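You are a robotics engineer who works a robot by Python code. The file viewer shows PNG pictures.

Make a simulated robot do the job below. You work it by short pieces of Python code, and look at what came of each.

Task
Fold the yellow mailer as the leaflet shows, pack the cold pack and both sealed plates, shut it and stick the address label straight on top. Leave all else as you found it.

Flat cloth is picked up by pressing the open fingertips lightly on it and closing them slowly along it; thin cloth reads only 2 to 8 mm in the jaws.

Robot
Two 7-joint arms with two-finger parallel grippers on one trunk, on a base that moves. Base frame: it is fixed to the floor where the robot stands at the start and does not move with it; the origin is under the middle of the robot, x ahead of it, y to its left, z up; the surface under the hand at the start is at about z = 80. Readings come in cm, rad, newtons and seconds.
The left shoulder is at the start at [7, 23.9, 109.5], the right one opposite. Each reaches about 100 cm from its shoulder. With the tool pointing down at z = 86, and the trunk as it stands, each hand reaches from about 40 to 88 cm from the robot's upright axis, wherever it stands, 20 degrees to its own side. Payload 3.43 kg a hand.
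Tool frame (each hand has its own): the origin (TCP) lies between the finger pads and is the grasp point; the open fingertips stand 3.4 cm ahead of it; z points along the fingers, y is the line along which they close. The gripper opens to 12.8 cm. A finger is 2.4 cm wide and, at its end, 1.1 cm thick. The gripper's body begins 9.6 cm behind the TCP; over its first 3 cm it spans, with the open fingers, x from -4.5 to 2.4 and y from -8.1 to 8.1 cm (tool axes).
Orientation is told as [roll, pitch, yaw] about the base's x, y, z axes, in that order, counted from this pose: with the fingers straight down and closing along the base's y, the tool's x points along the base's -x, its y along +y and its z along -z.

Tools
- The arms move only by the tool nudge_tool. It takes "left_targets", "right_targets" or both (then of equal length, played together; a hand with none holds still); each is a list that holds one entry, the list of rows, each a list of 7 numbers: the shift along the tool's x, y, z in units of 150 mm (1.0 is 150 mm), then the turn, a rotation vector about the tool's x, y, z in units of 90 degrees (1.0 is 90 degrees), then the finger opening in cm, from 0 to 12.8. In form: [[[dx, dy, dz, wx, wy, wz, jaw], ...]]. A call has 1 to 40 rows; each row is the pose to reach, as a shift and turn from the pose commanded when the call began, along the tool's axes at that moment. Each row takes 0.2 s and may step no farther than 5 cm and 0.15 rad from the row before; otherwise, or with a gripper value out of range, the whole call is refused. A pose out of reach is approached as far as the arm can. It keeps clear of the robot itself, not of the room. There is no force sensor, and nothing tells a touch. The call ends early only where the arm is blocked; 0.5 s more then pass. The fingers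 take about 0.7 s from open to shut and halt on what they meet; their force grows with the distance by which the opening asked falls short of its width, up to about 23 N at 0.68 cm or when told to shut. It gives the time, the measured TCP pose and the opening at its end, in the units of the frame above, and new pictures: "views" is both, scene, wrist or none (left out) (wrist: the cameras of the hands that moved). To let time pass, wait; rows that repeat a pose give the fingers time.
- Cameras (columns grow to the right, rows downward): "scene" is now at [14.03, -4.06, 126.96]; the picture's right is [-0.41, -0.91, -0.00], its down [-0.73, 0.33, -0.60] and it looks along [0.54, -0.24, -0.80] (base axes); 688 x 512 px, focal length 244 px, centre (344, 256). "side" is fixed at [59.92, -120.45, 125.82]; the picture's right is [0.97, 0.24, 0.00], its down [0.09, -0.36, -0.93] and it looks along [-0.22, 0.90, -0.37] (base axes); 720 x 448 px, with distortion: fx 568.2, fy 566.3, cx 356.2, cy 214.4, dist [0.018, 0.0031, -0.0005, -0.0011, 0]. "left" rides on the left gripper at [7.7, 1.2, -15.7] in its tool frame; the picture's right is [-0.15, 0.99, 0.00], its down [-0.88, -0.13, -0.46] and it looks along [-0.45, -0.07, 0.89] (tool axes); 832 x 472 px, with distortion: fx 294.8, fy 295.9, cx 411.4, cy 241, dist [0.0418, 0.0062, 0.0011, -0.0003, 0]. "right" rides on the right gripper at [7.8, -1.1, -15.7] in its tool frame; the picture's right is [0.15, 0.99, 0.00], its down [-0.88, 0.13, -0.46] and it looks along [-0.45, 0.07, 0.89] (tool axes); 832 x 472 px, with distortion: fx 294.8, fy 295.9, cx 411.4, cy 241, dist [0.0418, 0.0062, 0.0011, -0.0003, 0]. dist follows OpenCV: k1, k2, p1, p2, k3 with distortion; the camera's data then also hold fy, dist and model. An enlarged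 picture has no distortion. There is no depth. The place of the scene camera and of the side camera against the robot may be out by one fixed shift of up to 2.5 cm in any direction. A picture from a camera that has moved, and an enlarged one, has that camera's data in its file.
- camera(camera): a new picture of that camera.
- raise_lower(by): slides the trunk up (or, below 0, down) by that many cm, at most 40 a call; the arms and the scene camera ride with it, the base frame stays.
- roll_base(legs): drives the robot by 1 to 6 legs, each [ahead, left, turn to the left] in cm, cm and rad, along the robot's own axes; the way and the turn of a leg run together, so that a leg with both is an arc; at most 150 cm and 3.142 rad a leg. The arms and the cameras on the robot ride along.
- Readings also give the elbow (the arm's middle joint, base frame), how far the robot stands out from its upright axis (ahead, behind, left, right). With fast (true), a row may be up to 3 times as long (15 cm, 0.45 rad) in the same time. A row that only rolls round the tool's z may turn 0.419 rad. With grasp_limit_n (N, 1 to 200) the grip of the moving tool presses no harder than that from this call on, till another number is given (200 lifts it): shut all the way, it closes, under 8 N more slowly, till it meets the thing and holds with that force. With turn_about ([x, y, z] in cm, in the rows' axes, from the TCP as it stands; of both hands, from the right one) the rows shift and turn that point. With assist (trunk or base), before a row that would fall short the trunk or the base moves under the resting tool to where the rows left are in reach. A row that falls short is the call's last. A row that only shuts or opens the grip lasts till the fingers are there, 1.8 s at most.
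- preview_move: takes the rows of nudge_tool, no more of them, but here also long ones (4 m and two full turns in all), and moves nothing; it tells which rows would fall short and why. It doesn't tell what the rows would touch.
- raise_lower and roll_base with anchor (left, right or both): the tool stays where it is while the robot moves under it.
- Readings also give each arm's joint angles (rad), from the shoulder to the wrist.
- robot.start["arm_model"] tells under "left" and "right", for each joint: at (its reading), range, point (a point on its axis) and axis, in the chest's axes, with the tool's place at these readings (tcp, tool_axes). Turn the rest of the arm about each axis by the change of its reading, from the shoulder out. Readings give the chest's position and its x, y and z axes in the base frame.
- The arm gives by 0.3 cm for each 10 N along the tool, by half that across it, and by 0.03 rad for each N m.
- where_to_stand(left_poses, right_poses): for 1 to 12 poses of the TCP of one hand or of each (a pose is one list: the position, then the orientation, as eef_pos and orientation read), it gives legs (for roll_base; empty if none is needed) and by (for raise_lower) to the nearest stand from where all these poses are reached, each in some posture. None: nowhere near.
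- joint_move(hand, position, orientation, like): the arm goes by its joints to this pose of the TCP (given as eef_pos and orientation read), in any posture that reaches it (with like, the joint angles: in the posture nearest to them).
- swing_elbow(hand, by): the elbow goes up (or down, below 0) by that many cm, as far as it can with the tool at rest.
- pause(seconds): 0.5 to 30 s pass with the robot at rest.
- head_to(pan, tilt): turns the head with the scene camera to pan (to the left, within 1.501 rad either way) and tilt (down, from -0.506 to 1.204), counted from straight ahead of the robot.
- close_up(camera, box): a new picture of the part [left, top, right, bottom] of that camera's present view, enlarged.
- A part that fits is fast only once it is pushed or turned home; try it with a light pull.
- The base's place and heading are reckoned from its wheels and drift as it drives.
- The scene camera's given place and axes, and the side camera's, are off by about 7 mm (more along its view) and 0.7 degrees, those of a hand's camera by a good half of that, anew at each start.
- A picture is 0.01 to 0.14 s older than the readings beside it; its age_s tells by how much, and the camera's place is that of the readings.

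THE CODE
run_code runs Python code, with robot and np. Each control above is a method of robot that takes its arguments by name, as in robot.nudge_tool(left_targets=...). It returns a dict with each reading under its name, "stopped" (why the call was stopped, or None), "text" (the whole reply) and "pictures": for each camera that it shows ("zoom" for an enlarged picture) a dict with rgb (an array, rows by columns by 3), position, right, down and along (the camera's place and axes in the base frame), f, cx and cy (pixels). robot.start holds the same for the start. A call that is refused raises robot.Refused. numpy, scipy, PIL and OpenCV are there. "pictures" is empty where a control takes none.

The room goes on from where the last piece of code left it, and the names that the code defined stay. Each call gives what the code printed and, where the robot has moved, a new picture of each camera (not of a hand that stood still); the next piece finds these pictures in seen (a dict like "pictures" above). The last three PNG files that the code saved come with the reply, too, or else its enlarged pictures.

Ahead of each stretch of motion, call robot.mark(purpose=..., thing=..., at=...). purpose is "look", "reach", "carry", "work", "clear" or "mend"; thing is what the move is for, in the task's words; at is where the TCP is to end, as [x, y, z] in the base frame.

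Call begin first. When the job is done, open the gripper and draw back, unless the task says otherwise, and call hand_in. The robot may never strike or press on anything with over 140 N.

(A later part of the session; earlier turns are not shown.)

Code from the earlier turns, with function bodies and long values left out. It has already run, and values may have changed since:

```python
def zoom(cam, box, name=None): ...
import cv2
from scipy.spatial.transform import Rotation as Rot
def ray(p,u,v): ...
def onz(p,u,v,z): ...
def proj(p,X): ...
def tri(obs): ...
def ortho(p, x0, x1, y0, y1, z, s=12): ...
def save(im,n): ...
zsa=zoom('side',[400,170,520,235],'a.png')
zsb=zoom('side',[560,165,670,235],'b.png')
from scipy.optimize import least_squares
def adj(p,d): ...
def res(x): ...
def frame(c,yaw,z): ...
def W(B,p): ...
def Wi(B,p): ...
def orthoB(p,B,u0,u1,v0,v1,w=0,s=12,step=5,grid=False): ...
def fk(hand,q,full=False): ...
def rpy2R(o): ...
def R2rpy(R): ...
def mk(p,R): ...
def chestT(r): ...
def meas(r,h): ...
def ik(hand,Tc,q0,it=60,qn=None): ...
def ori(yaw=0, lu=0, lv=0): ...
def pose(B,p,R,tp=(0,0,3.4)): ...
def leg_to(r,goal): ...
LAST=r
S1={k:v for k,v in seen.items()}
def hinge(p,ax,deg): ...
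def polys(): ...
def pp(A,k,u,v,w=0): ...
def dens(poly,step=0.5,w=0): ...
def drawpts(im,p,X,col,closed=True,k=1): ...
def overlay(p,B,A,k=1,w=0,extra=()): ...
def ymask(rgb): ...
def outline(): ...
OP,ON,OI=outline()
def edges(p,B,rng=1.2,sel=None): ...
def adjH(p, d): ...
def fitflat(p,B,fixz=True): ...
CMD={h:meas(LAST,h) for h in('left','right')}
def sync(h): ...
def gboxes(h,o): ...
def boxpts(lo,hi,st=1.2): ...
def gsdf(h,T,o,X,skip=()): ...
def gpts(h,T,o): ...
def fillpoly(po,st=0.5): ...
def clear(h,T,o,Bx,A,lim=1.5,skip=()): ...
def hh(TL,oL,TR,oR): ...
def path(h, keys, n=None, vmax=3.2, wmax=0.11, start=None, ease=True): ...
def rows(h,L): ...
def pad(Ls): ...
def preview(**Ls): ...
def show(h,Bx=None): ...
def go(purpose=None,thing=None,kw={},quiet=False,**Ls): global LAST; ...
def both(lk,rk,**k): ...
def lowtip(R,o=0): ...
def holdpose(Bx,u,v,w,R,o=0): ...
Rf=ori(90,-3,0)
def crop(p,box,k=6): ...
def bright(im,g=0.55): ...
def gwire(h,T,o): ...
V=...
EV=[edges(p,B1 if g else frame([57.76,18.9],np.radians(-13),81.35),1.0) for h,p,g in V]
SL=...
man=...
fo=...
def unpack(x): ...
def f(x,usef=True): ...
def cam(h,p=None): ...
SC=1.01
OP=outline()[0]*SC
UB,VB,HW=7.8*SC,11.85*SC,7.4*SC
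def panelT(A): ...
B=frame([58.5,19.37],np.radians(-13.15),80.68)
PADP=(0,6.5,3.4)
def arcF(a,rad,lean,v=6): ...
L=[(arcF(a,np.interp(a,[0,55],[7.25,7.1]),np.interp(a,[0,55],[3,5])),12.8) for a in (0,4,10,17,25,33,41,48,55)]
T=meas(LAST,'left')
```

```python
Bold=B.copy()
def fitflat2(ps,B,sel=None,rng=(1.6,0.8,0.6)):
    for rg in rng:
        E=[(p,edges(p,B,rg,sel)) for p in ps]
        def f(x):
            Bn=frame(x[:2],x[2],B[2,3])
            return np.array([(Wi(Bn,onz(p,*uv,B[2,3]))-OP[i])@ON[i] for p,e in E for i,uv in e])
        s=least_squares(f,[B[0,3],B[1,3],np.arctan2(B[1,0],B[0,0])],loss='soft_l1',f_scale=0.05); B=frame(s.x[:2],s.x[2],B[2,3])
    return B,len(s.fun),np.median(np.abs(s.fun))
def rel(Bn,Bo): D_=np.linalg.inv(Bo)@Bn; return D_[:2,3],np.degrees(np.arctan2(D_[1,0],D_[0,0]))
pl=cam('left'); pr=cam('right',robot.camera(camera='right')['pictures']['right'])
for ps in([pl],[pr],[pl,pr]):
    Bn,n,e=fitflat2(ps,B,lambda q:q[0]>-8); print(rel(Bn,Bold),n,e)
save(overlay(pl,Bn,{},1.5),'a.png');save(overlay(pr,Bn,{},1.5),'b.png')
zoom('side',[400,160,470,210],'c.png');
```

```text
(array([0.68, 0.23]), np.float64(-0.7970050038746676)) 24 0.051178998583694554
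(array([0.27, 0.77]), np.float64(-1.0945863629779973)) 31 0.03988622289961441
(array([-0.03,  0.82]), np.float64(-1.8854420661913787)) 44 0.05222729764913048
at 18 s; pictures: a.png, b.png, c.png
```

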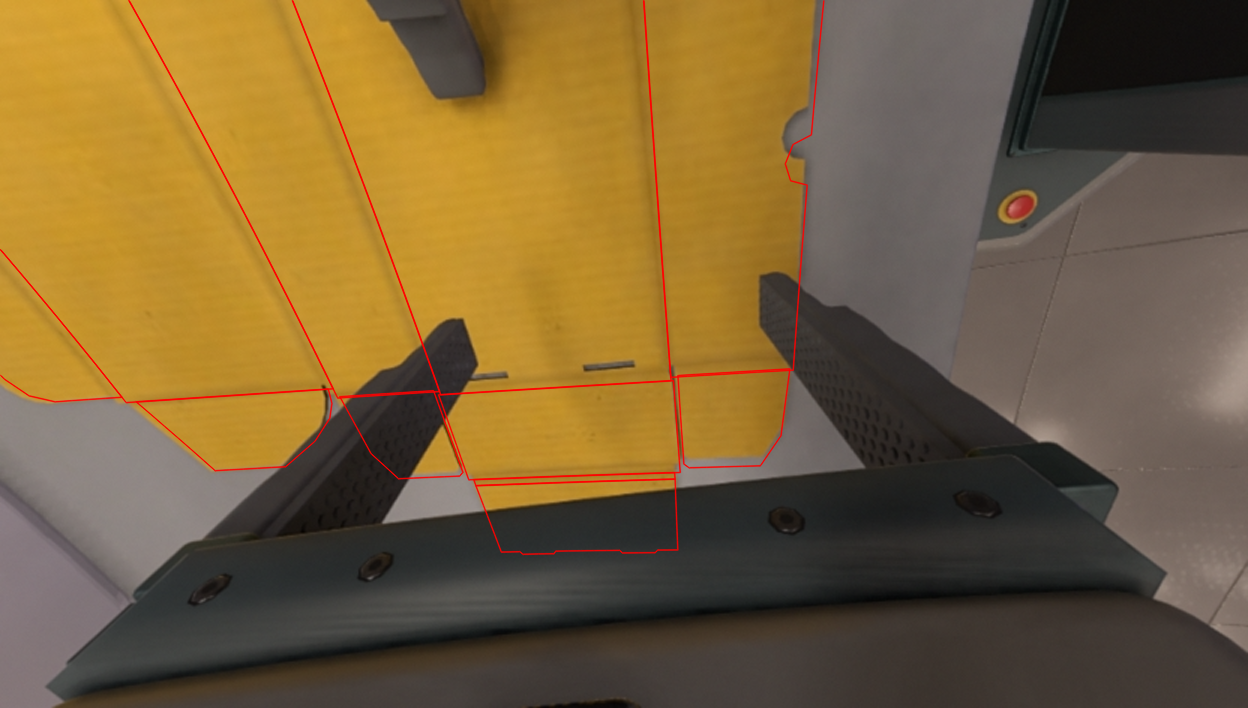

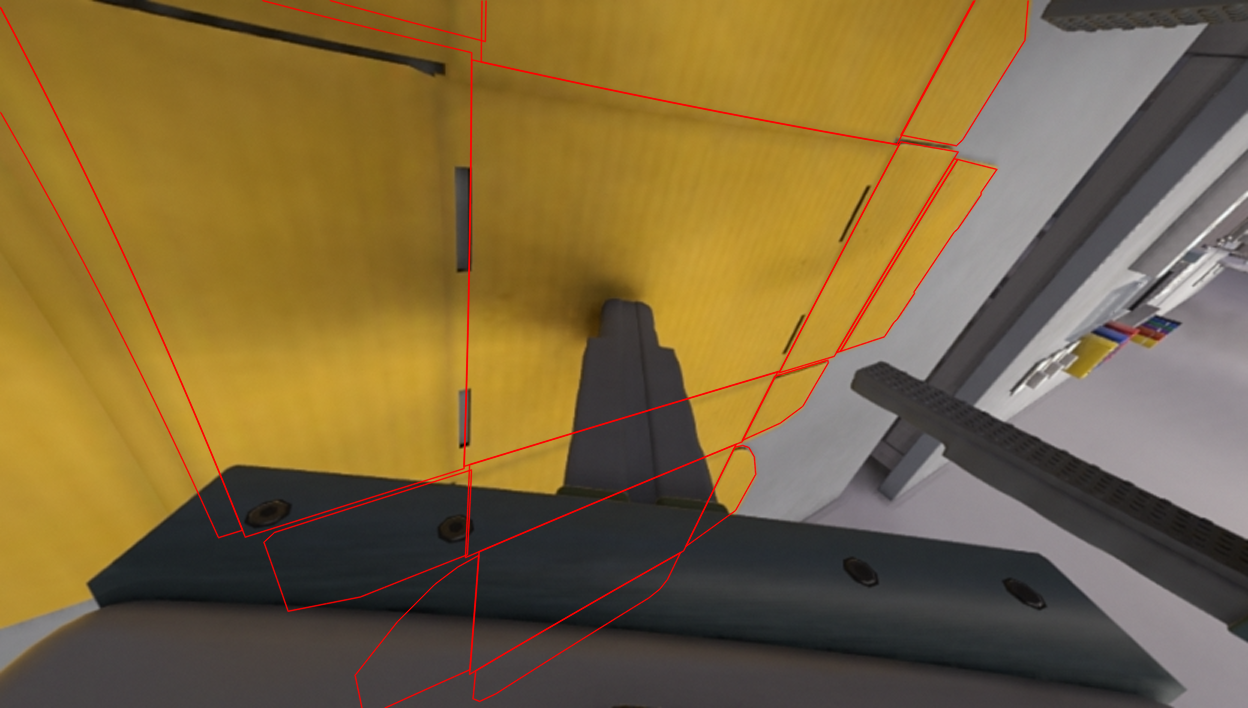

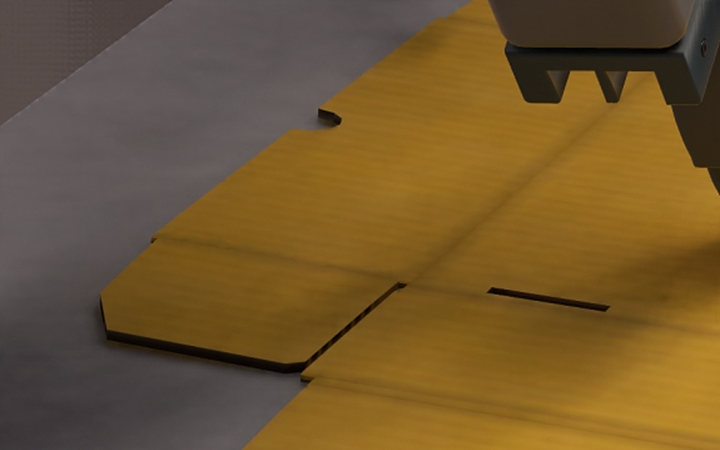

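```python
S3={'left':robot.camera(camera='left')['pictures']['left'],'right':robot.camera(camera='right')['pictures']['right'],'scene':robot.camera(camera='scene')['pictures']['scene'],'side':robot.camera(camera='side')['pictures']['side']}
OP0=outline()[0]
V=V[:6]+[('left',S3['left'],2),('right',S3['right'],2)]
Bg=frame([58.5+0.3,19.37-0.1],np.radians(-14.1),80.5)
EV=EV[:6]+[edges(cam(h,p),Bg,1.2,lambda q:q[0]>-8) for h,p,g in V[6:]]
print([len(e) for e in EV])
save(np.hstack([crop(S3['right'],[280,30,340,330],3),crop(S3['right'],[500,30,620,330],3),crop(S3['left'],[300,30,470,330],3)]),'a.png')
```

```text
[52, 19, 86, 68, 26, 33, 23, 29]
at 18 s; pictures: a.png
```

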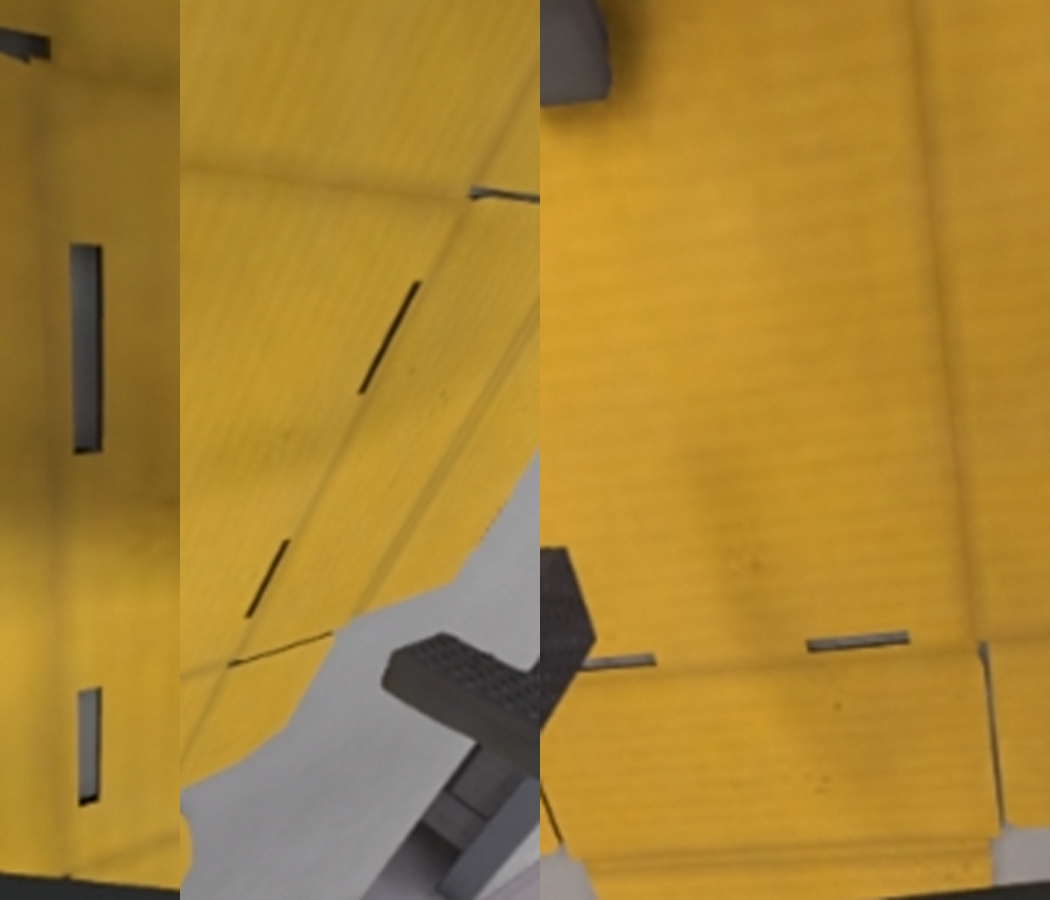

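```python
def cp(box,k,x0,px,py): return (box[0]+(px-x0)/k-0.5+0.5/k, box[1]+py/k-0.5+0.5/k)
man=man[:10]
for n,px,py in[('RFf',86,244),('RFb',88,453),('RBf',90,688),('RBb',89,804)]: man.append((7,n)+cp([280,30],3,0,px,py))
for n,px,py in[('LFf',417,282),('LFb',362,393),('LBf',287,540),('LBb',249,617)]: man.append((7,n)+cp([500,30],3,180,px,py))
for n,px,py in[('LFf',909,637),('LFb',807,646),('LBf',655,659)]: man.append((6,n)+cp([300,30],3,540,px,py))
def unpack(x):
    z=x[18]
    return {'left':x[0:6],'right':x[6:12]},[frame(x[12:14],x[14],z),frame(x[15:17],x[17],z),frame(x[34:36],x[36],z)],x[19],x[20],x[21],x[22],x[23:34],x[37:].reshape(-1,6)
def f(x,zsig):
    D,Bs,sc_,gap,tz,pw,sb,pv=unpack(x); o=[]
    for vi,((h,p,g),E) in enumerate(zip(V,EV)):
        q=adjH(p,D[h]+pv[vi])
        if E:
            idx=np.array([i for i,uv in E]); X=W(Bs[g],(OP0[idx]+ON[idx]*sb[OI[idx]][:,None])*sc_); uv=np.array([uv for i,uv in E])
            t=np.cross(ON[idx],[0,0,1.]); a=proj(q,X); b=proj(q,X+0.3*t@Bs[g][:3,:3].T); tt=(b-a)/np.linalg.norm(b-a,axis=1)[:,None]
            o+=list(((uv-a)[:,0]*tt[:,1]-(uv-a)[:,1]*tt[:,0])/1.0)
        for vj,n,u,v in man:
            if vj==vi: o+=list((proj(q,W(Bs[g],np.r_[SL[n],0]*sc_))[0]-[u,v])/0.7)
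    for h,(p,T,uv) in fo.items():
        c=np.array([[sx*pw,sy*gap,tz] for sy in(1,-1) for sx in(1,-1)]); o+=list((proj(adjH(p,D[h]),W(T,c))-uv).ravel()/0.5)
    for h in D: o+=list(D[h][:3]/[0.3,0.3,0.5])+list(D[h][3:]/0.006)
    o+=list((pv/[0.05,0.05,0.05,0.001,0.001,0.001]).ravel())
    o+=[(gap-6.4)/0.5,(tz-3.4)/0.3,(pw-1.2)/0.1,(x[18]-80.32)/zsig]+list(sb/0.1)
    return np.array(o)
x0=np.r_[np.zeros(12),57.76,18.9,np.radians(-13),58.5,19.33,np.radians(-13),80.4,1,6.4,3.4,1.2,np.zeros(11),58.8,19.3,np.radians(-14),np.zeros(48)]
for zs_ in(5,0.02):
    s=least_squares(f,x0,args=(zs_,),loss='soft_l1',f_scale=1.5)
    D,Bs,sc_,gap,tz,pw,sb,pv=unpack(s.x)
    print('cost',s.cost); 
    for h in D: print(h,D[h][:3],np.degrees(D[h][3:]))
    print('B',s.x[15:17],np.degrees(s.x[17]),'z',s.x[18],'scale',sc_,'gap',gap,'tz',tz,'pw',pw,sb,'moved',rel(Bs[2],Bs[1]))
DH={h:D[h].copy() for h in D}; B=Bs[2].copy(); Bflat=Bs[1].copy()
print(rel(B,Bold))
save(overlay(cam('left',S3['left']),B,{},1.5),'a.png');save(overlay(cam('right',S3['right']),B,{},1.5),'b.png')
```

```text
cost 20.398978579206005
left [0.19 0.27 0.4 ] [-0.05 -0.06  0.2 ]
right [-0.11  0.11  0.55] [-0.1   0.    0.19]
B [58.54 19.39] -13.182593894409917 z 80.67127009993682 scale 1.00983622281442 gap 6.464664044840951 tz 2.920159963435233 pw 1.1523767699388332 [ 0.   -0.02 -0.    0.04  0.04  0.03  0.01  0.02 -0.04 -0.04 -0.03] moved (array([0.25, 0.  ]), np.float64(-0.6673094370097317))
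cost 25.01868343979962
left [0.16 0.16 0.67] [-0.09  0.01  0.19]
right [-0.12 -0.    0.82] [-0.11  0.01  0.18]
B [58.62 19.47] -13.164088585440009 z 80.33031424902883 scale 1.0111651185700061 gap 6.439689700336716 tz 3.1395430453997117 pw 1.147773908212437 [ 0.01 -0.01 -0.    0.04  0.05  0.04  0.03  0.03 -0.04 -0.04 -0.01] moved (array([0.26, 0.05]), np.float64(-0.6701644124004583))
(array([0.36, 0.17]), np.float64(-0.684252997840464))
at 18 s; pictures: a.png, b.png
```

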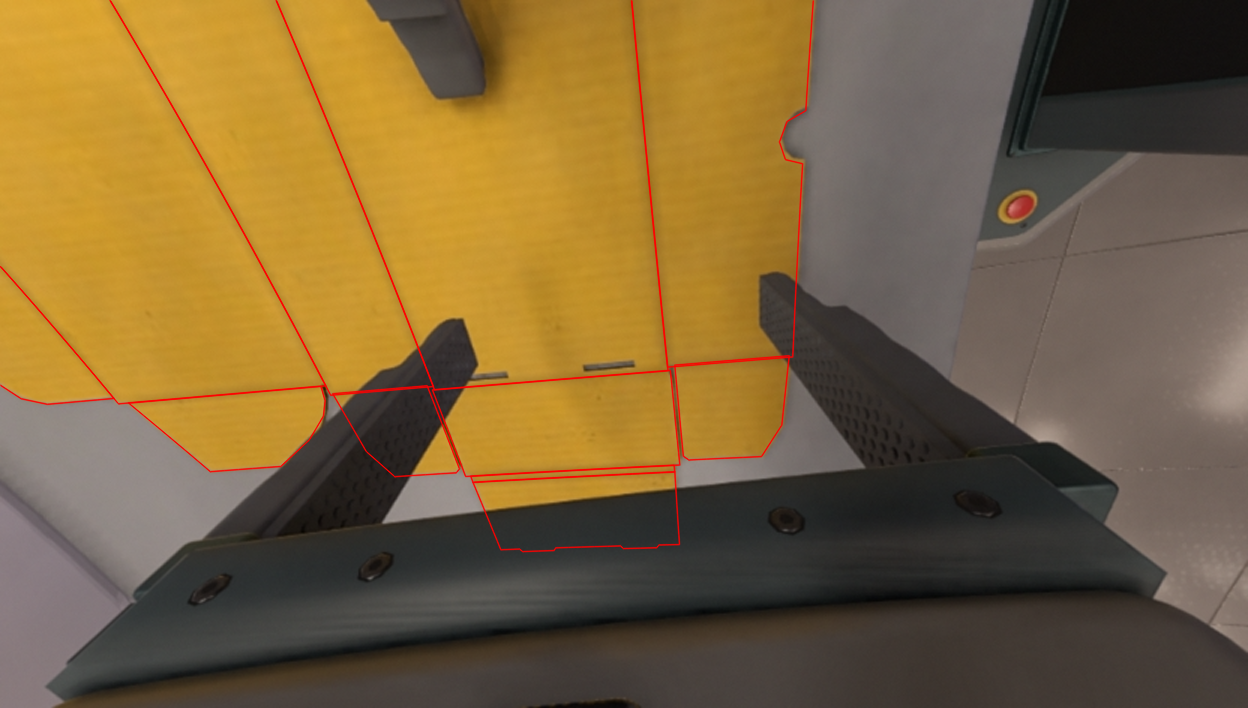

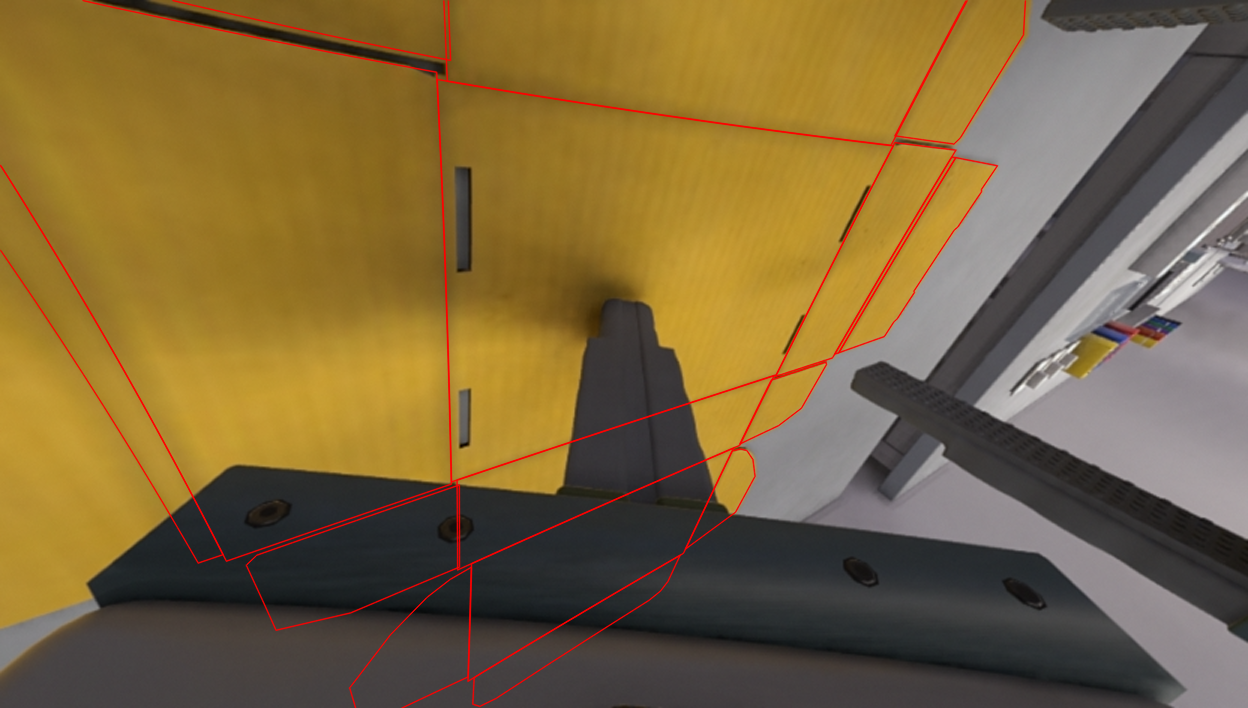

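```python
s=least_squares(f,x0,args=(5,),loss='soft_l1',f_scale=1.5)
D,Bs,sc_,gap,tz,pw,sb,pv=unpack(s.x)
DH={h:D[h].copy() for h in D}; B=Bs[2].copy(); Bflat=Bs[1].copy()
TZ=3.05; TIP=np.array([0,0,TZ]); PADP=(0,6.47,TZ); PADM=(0,-6.47,TZ)
def pose(B,p,R,tp=None):
    tp=TIP if tp is None else tp
    return B@mk(np.array(p,float)-R@np.array(tp,float),R)
def lowtip(R,o=0):
    c=np.array([[sx*1.2,sy*(o/2+1.1),TZ] for sx in(1,-1) for sy in(1,-1)]); return (c@R.T)[:,2].min()-(R@TIP)[2]
# calibrate the two still cameras on the flat blank
def calstill(views,d0=np.zeros(6),sig=(1.5,0.012)):
    d=d0.copy()
    for rg in(2.0,1.0,0.7):
        E=[(p,Bx,edges(adj(p,d),Bx,rg)) for p,Bx in views]
        def g(d):
            o=[]
            for p,Bx,e in E:
                if not e: continue
                q=adj(p,d); idx=np.array([i for i,uv in e]); uv=np.array([uv for i,uv in e]); X=W(Bx,OP[idx]); t=np.cross(ON[idx],[0,0,1.])
                a=proj(q,X); b=proj(q,X+0.3*t@Bx[:3,:3].T); tt=(b-a)/np.linalg.norm(b-a,axis=1)[:,None]
                o+=list(((uv-a)[:,0]*tt[:,1]-(uv-a)[:,1]*tt[:,0])/(0.5*p['f']/300))
            return np.r_[o,d[:3]/sig[0],d[3:]/sig[1]]
        s=least_squares(g,d,loss='soft_l1'); d=s.x
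    print([len(e) for _,_,e in E],d[:3],np.degrees(d[3:]),np.median(np.abs(s.fun))); return d
DS=calstill([(S1['scene'],Bflat)],np.r_[0,1,0.5,0,0,0])
# side: slot ends clicked at the start
sp=[(zsa,n,u,v) for n,u,v in[('RFf',294,163),('RFb',375,174),('RBf',501,195),('RBb',584,207),('LFf',455,12),('LFb',525,20),('LBf',639,37),('LBb',712,45)]]
pts=[(np.r_[SL[n],0]*SC,u,v) for p,n,u,v in sp]+[(np.array([-7.3,-27.25,0])*SC,112,291),(np.array([7.3,-27.25,0])*SC,512,360)]
def g(d):
    q=adj(zsa,d); o=[(proj(q,W(Bflat,X))[0]-[u,v])/1.5 for X,u,v in pts]
    o+=[(proj(adj(zsb,d),W(Bflat,np.array(X)*SC))[0]-[u,v])/2 for X,u,v in[([27.65,-17.3,0],247,387),([27.65,17.3,0],337,82)]]
    return np.r_[np.ravel(o),d[:3]/1.5,d[3:]/0.012]
s=least_squares(g,np.zeros(6)); DD=s.x; print(DD,np.abs(s.fun).max())
z=zoom('side',[400,160,470,210]); save(overlay(adj(z,DD),B,{}),'a.png')
save(overlay(adj(zsa,DD),Bflat,{}),'b.png')
```

```text
[132] [-0.59  0.68  1.67] [ 0.69 -0.12  0.  ] 0.16815327714070538
[-0.38 -0.27  0.88 -0.01  0.   -0.  ] 1.310650100824508
at 18 s; pictures: a.png, b.png
```

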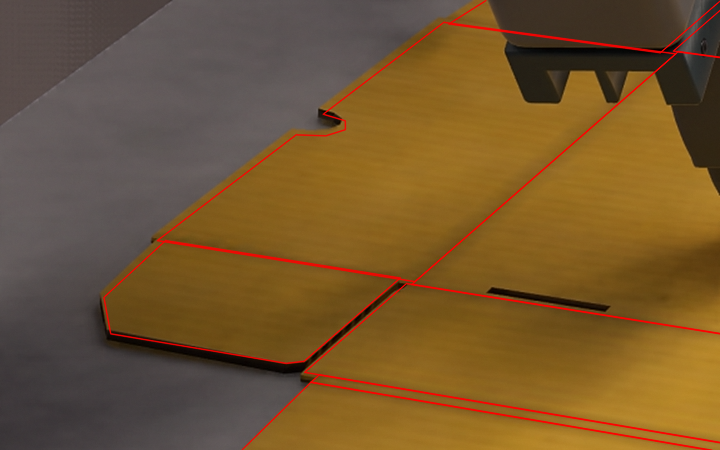

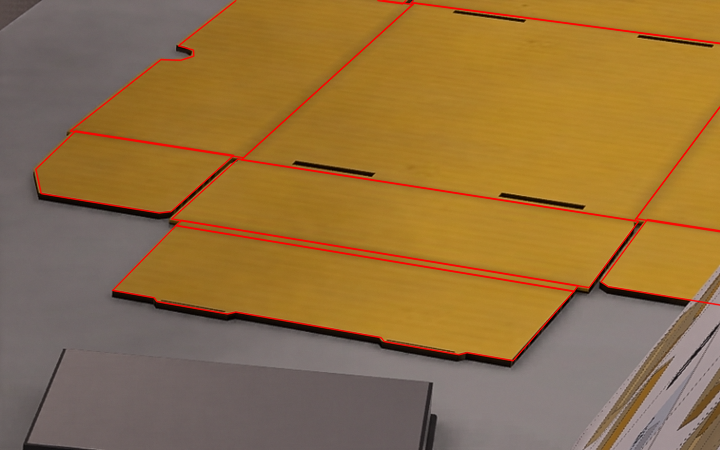

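```python
ARCH=[]
def snap():
    S={c:robot.camera(camera=c)['pictures'][c] for c in('left','right','scene','side')}; ARCH.append((LAST,S)); return S
print('right before',Wi(B,W(meas(LAST,'right'),TIP)))
Rf=ori(90,-2.5,0)
L=path('left',[(pose(B,[-15.2,5,4.0],Rf,PADP),12.8),(pose(B,[-15.85,4.5,1.0],Rf,PADP),12.8),(pose(B,[-15.7,4.5,-0.33],Rf,PADP),12.8)],vmax=2)
T=CMD['right'].copy(); T[2,3]-=0.55
print(hh(L[-1][0],12.8,T,0))
r=go('mend','yellow mailer front wall',left=L,right=path('right',[(T,0)],n=3))
T=meas(LAST,'left'); print('pad',Wi(B,W(T,[[1.2,6.47,TZ],[-1.2,6.47,TZ],[0,-6.47,TZ]])))
zoom('left',[440,150,560,250],'a.png');zoom('side',[455,165,505,200],'c.png');
```

```text
right before [ 0.38 -4.8   0.4 ]
(4.06, 'cam')
t 19.8 rows 5 chest z 119.44
left tip(box) [-9.25  4.59  0.06] meas-cmd [-0.01  0.09  0.11] rot [0.29 0.04 0.11] jaw 12.79 q [ 1.44  0.43 -1.8   2.2  -1.88  1.43  0.24]
right tip(box) [ 0.37 -4.75  0.29] meas-cmd [ 0.14 -0.02  0.9 ] rot [0.24 0.13 0.02] jaw 0.01 q [ 0.97  0.72 -1.28  2.06  1.17 -1.04  1.25]
pad [[-15.71   3.37  -0.22]
 [-15.72   5.77  -0.21]
 [ -2.79   4.6    0.34]]
at 20 s; pictures: scene, left, side, a.png, c.png
```

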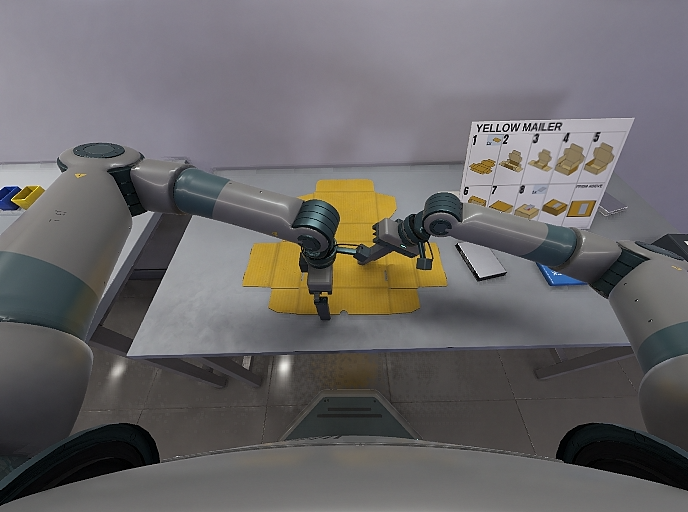

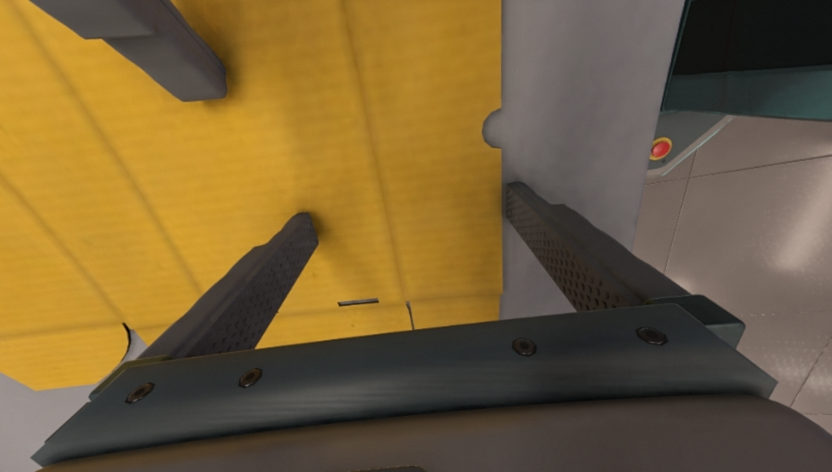

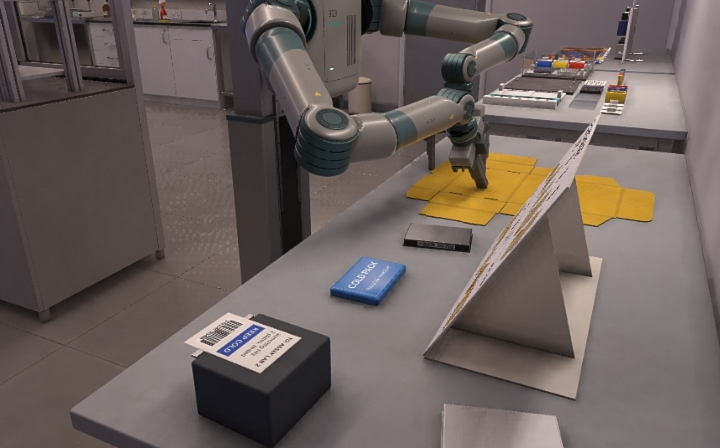

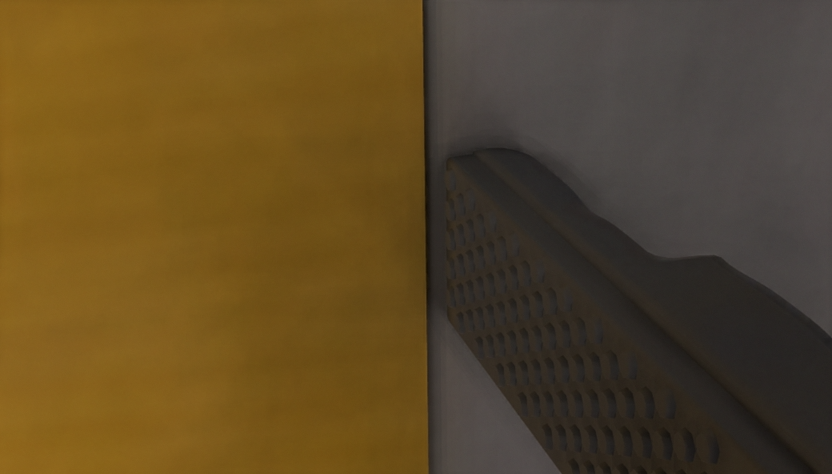

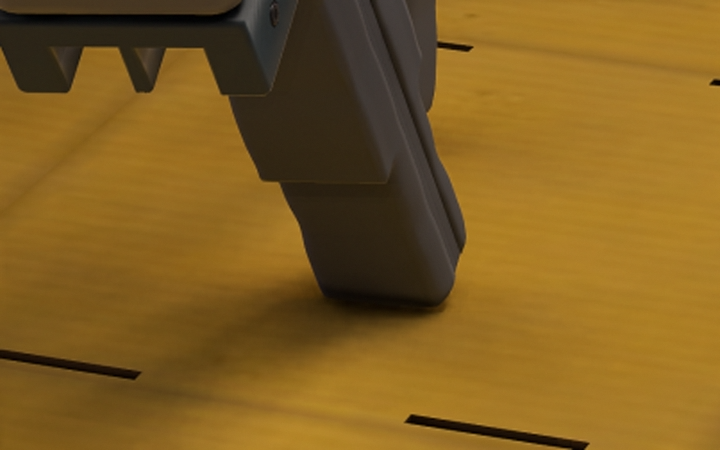

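```python
def padinfo(h='left',tp=None):
    T=meas(LAST,h); tp=PADP if tp is None else tp
    print(h,'pad',Wi(B,W(T,tp)),'cmd',Wi(B,W(CMD[h],tp)))
Sa=snap()
L=[(pose(B,[u,4.5,w],Rf,PADP),12.8) for u,w in[(-15.45,-0.45),(-15.1,-0.43),(-14.85,-0.4)]]
r=go('work','yellow mailer front wall',left=L); padinfo(); show('right')
Sb=snap()
def shift(a,b,box):
    f=lambda p:cv2.cvtColor(np.ascontiguousarray(p['rgb']),cv2.COLOR_RGB2GRAY)[box[1]:box[3],box[0]:box[2]].astype(np.float32)
    M=np.eye(2,3,dtype=np.float32); cc,M=cv2.findTransformECC(f(a),f(b),M,cv2.MOTION_TRANSLATION,(3,100,1e-5),None,3); return M[:,2]
print('slot shift in right cam',shift(Sa['right'],Sb['right'],[285,100,335,195]),'side',shift(Sa['side'],Sb['side'],[440,190,475,202]))
zoom('left',[440,150,560,250],'a.png');
```

```text
t 20.8 rows 3 chest z 119.46
left tip(box) [-8.93  4.65 -0.13] meas-cmd [-0.54  0.15 -0.01] rot [ 0.12  0.9  -0.06] jaw 12.79 q [ 1.44  0.43 -1.79  2.18 -1.86  1.42  0.21]
left pad [-15.4    4.65  -0.31] cmd [-14.85   4.5   -0.4 ]
right tip(box) [ 0.37 -4.75  0.3 ] meas-cmd [ 0.14 -0.02  0.91] rot [ 0.35  0.01 -0.13] jaw 0.01 q [ 0.97  0.72 -1.28  2.06  1.17 -1.04  1.24]
slot shift in right cam [0.1  0.12] side [-0.05 -0.01]
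at 21 s; pictures: scene, left, side, a.png
```

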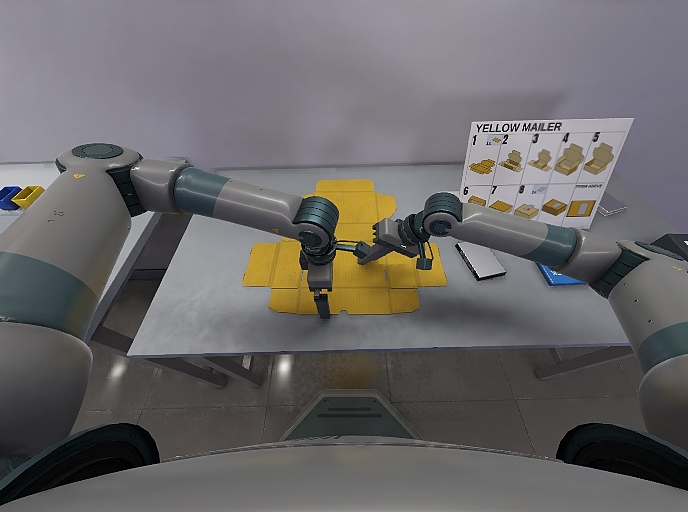

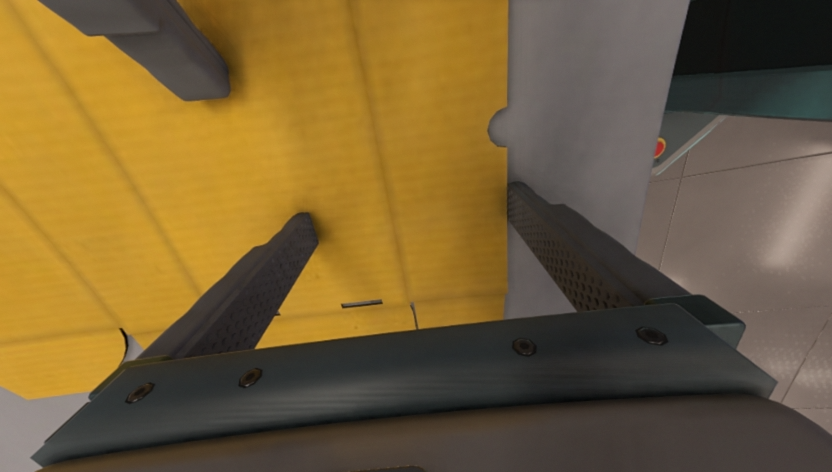

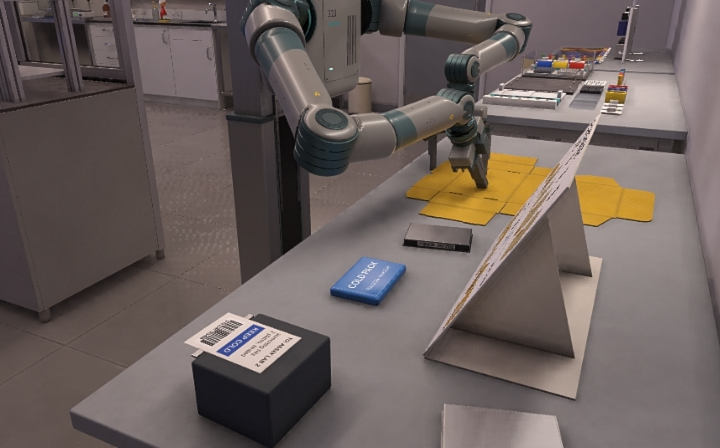

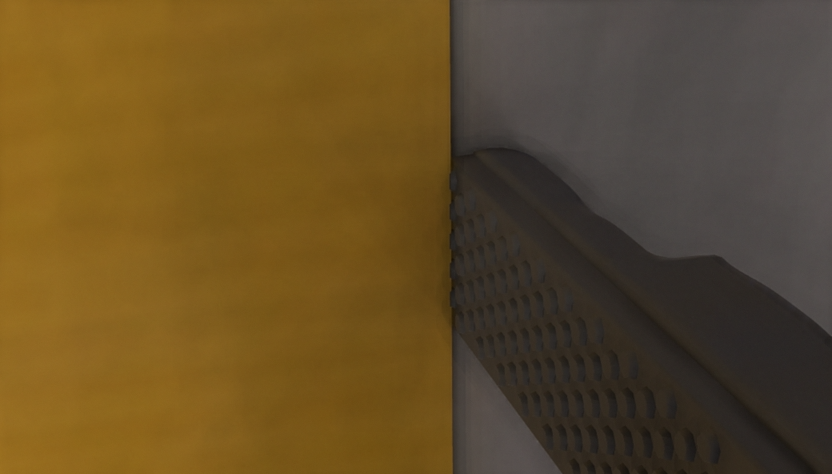

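```python
def arcF(a,rad,lean,v=4.5): 
    return pose(B,[-UB-rad*np.cos(np.radians(a)),v,-0.25+rad*np.sin(np.radians(a))],ori(90,-lean,0),PADP)
L=[(arcF(a,7.0,2.5),12.8) for a in (2,6,11,16)]
r=go('work','yellow mailer front wall',left=L); padinfo(); show('right')
Sc=snap()
print('slot shift in right cam',shift(Sb['right'],Sc['right'],[285,100,335,195]),'side',shift(Sb['side'],Sc['side'],[440,190,475,202]))
zoom('left',[440,150,560,250],'a.png');z=zoom('side',[400,140,490,210]); save(overlay(adj(z,DD),B,{}),'b.png')
```

```text
t 22.1 rows 4 chest z 120.0
left tip(box) [-8.58  4.71  1.92] meas-cmd [-0.44  0.21 -0.04] rot [ 0.4   0.09 -0.29] jaw 12.79 q [ 1.47  0.43 -1.78  2.19 -1.84  1.44  0.21]
left pad [-15.04   4.74   1.65] cmd [-14.61   4.5    1.68]
right tip(box) [ 0.44 -4.68  0.42] meas-cmd [0.21 0.05 1.03] rot [ 0.35  0.01 -0.25] jaw 0.01 q [ 0.96  0.72 -1.28  2.06  1.16 -1.03  1.24]
slot shift in right cam [ 0.7  -0.34] side [ 0.74 -0.  ]
at 22 s; pictures: scene, left, side, a.png, b.png
```

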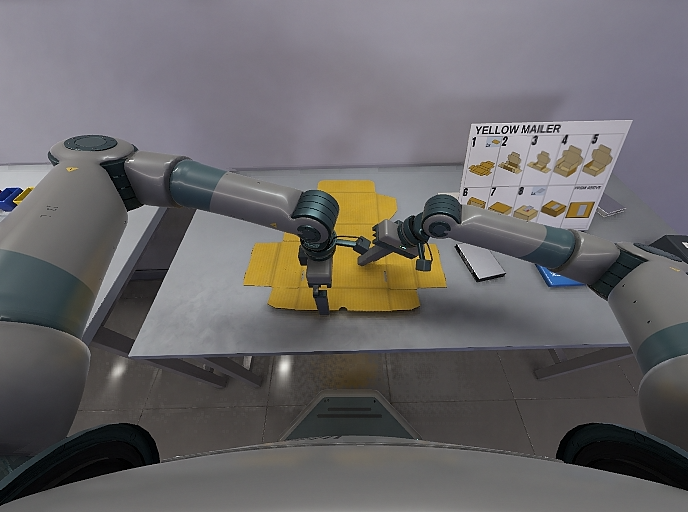

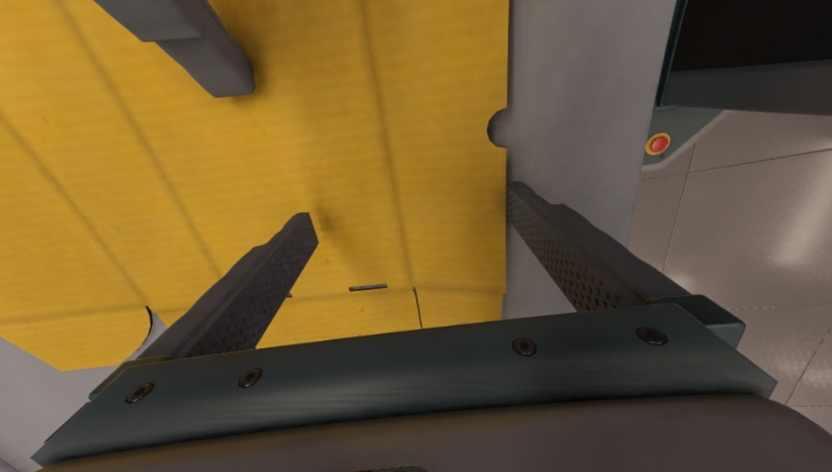

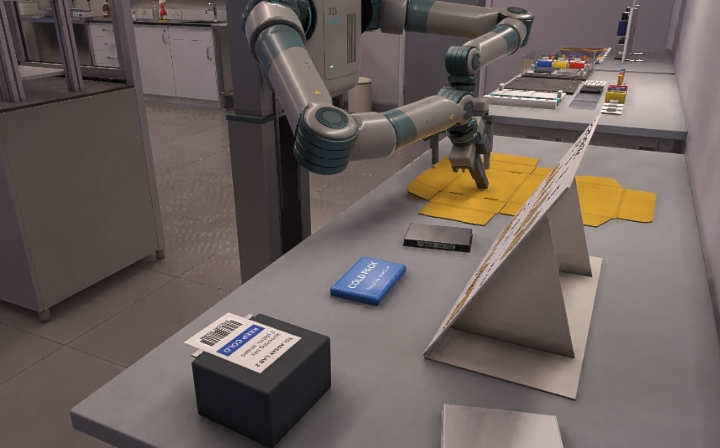

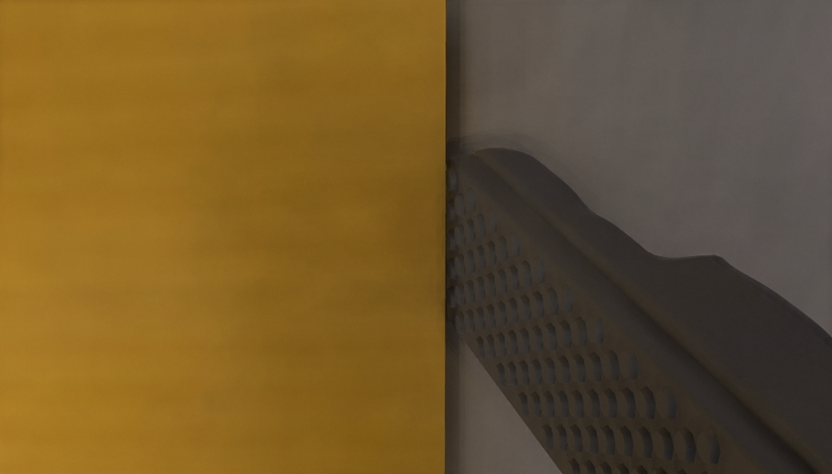

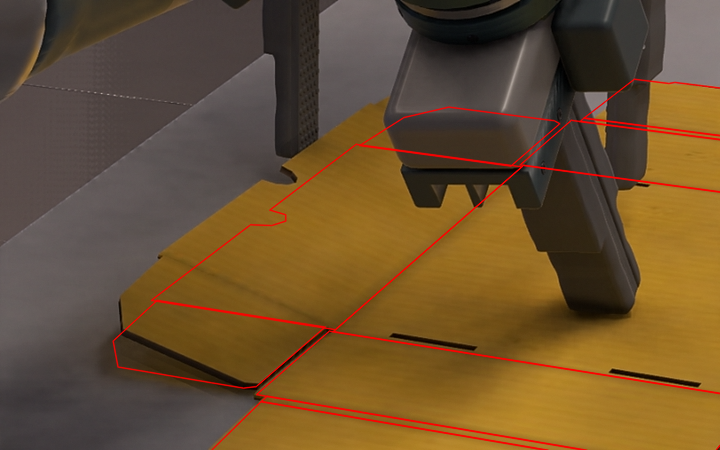

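```python
B=B@mk([0.17,0,0],np.eye(3))
for a in(70,90,110,130): print(a,clear('right',meas(LAST,'right'),0,B,{'fw':a},3))
L=[(arcF(a,np.interp(a,[16,110],[7.1,6.9]),np.interp(a,[16,110],[2.5,-3])),12.8) for a in (22,30,39,48,57,66,75,84,93,102,110)]
print(min(hh(T,12.8,CMD['right'],0) for T,j in L))
r=go('work','yellow mailer front wall',left=L); padinfo(); show('right')
Sd=snap()
z=zoom('side',[400,120,520,215]); save(overlay(adj(z,DD),B,{'fw':110}),'b.png')
```

```text
70 {'base': (-0.31, 'tip')}
90 {'base': (-0.31, 'tip')}
110 {'base': (-0.31, 'tip'), 'fw': (2.74, 'fin'), 'eFR': (1.85, 'body')}
130 {'base': (-0.31, 'tip'), 'fw': (0.75, 'fin'), 'eFR': (1.15, 'body')}
(3.92, 'cam')
t 24.8 rows 11 chest z 119.91
left tip(box) [0.64 4.68 5.97] meas-cmd [-0.31  0.18  0.08] rot [ 0.11  0.38 -0.06] jaw 12.79 q [ 1.52  0.42 -1.69  1.85 -1.6   1.46 -0.15]
left pad [-5.82  4.69  6.36] cmd [-5.52  4.5   6.23]
right tip(box) [ 0.31 -4.65  0.42] meas-cmd [0.25 0.08 1.04] rot [ 0.57 -0.11 -0.21] jaw 0.01 q [ 0.96  0.72 -1.28  2.06  1.16 -1.03  1.24]
at 25 s; pictures: scene, left, side, b.png
```

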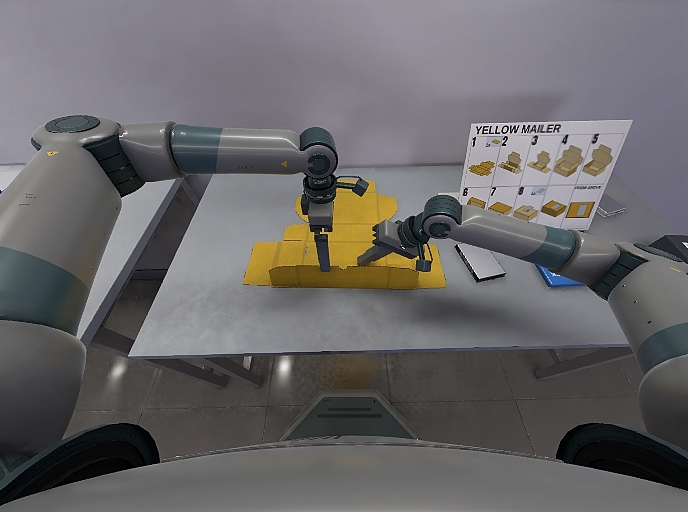

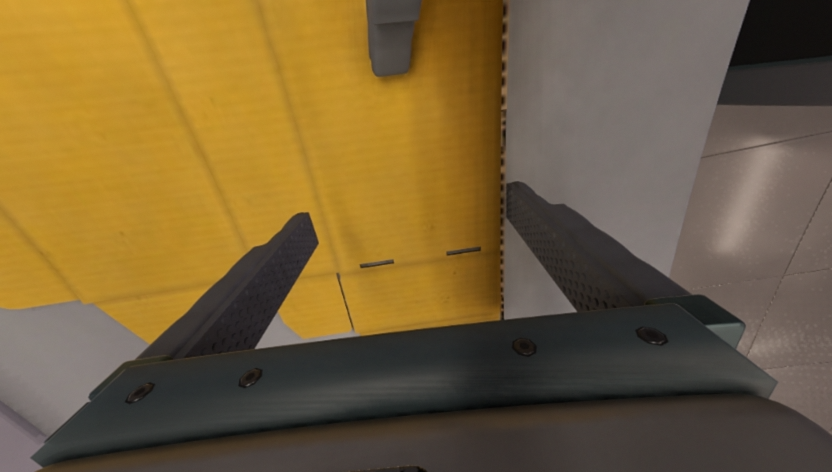

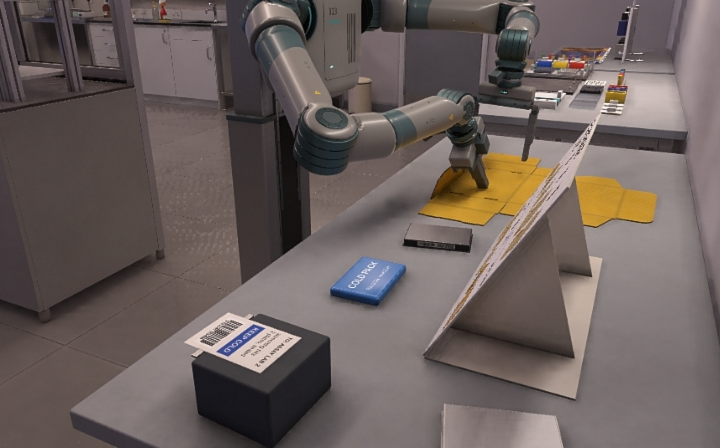

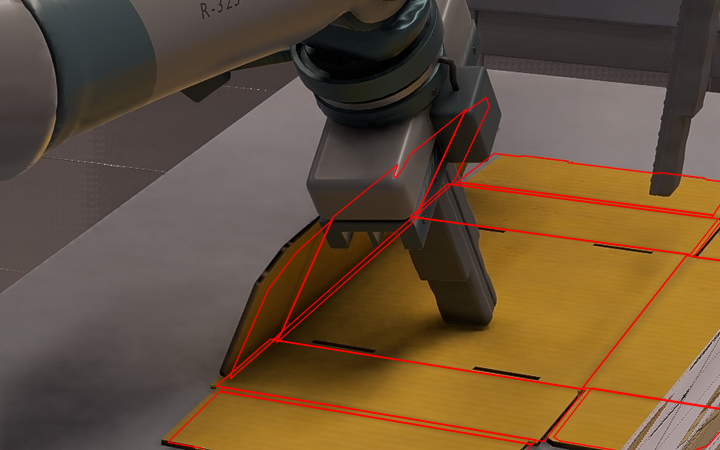

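```python
L=path('left',[(pose(B,[-8.5,4.5,6.0],ori(90,-2,0),PADP),12.8),(pose(B,[-11.8,4.5,5.0],ori(90,-5,0),PADP),12.8)],vmax=2)
r=go('work','yellow mailer front wall',left=L); padinfo()
Se=snap()
def dk(S,c): return adjH(S[c],DH[c]) if c in DH else adj(S[c],DS if c=='scene' else DD)
def zc(c,box):
    z=zoom(c,box)
    if c in DH:
        p=robot.camera(camera=c)['pictures'][c]; q=adjH(p,DH[c])
        C0_=Rot.from_matrix(np.stack([p['right'],p['down'],p['along']],1)).as_matrix(); C1=np.stack([q['right'],q['down'],q['along']],1); R=C1@C0_.T
        z=dict(z); z['position']=q['position']
        for k in('right','down','along'): z[k]=R@np.array(z[k])
        return z
    return adj(z,DS if c=='scene' else DD)
z=zc('side',[400,120,520,215]); save(overlay(z,B,{'fw':70}),'b.png')
save(overlay(dk(Se,'left'),B,{'fw':70},1.3),'a.png')
```

```text
t 26.1 rows 4 chest z 119.61
left tip(box) [-5.42  4.49  5.64] meas-cmd [-0.06 -0.01  0.08] rot [ 0.   -0.27  0.11] jaw 12.79 q [ 1.54  0.44 -1.75  2.17 -1.79  1.45  0.17]
left pad [-11.86   4.48   5.05] cmd [-11.8   4.5   5. ]
at 26 s; pictures: scene, left, side, b.png, a.png
```

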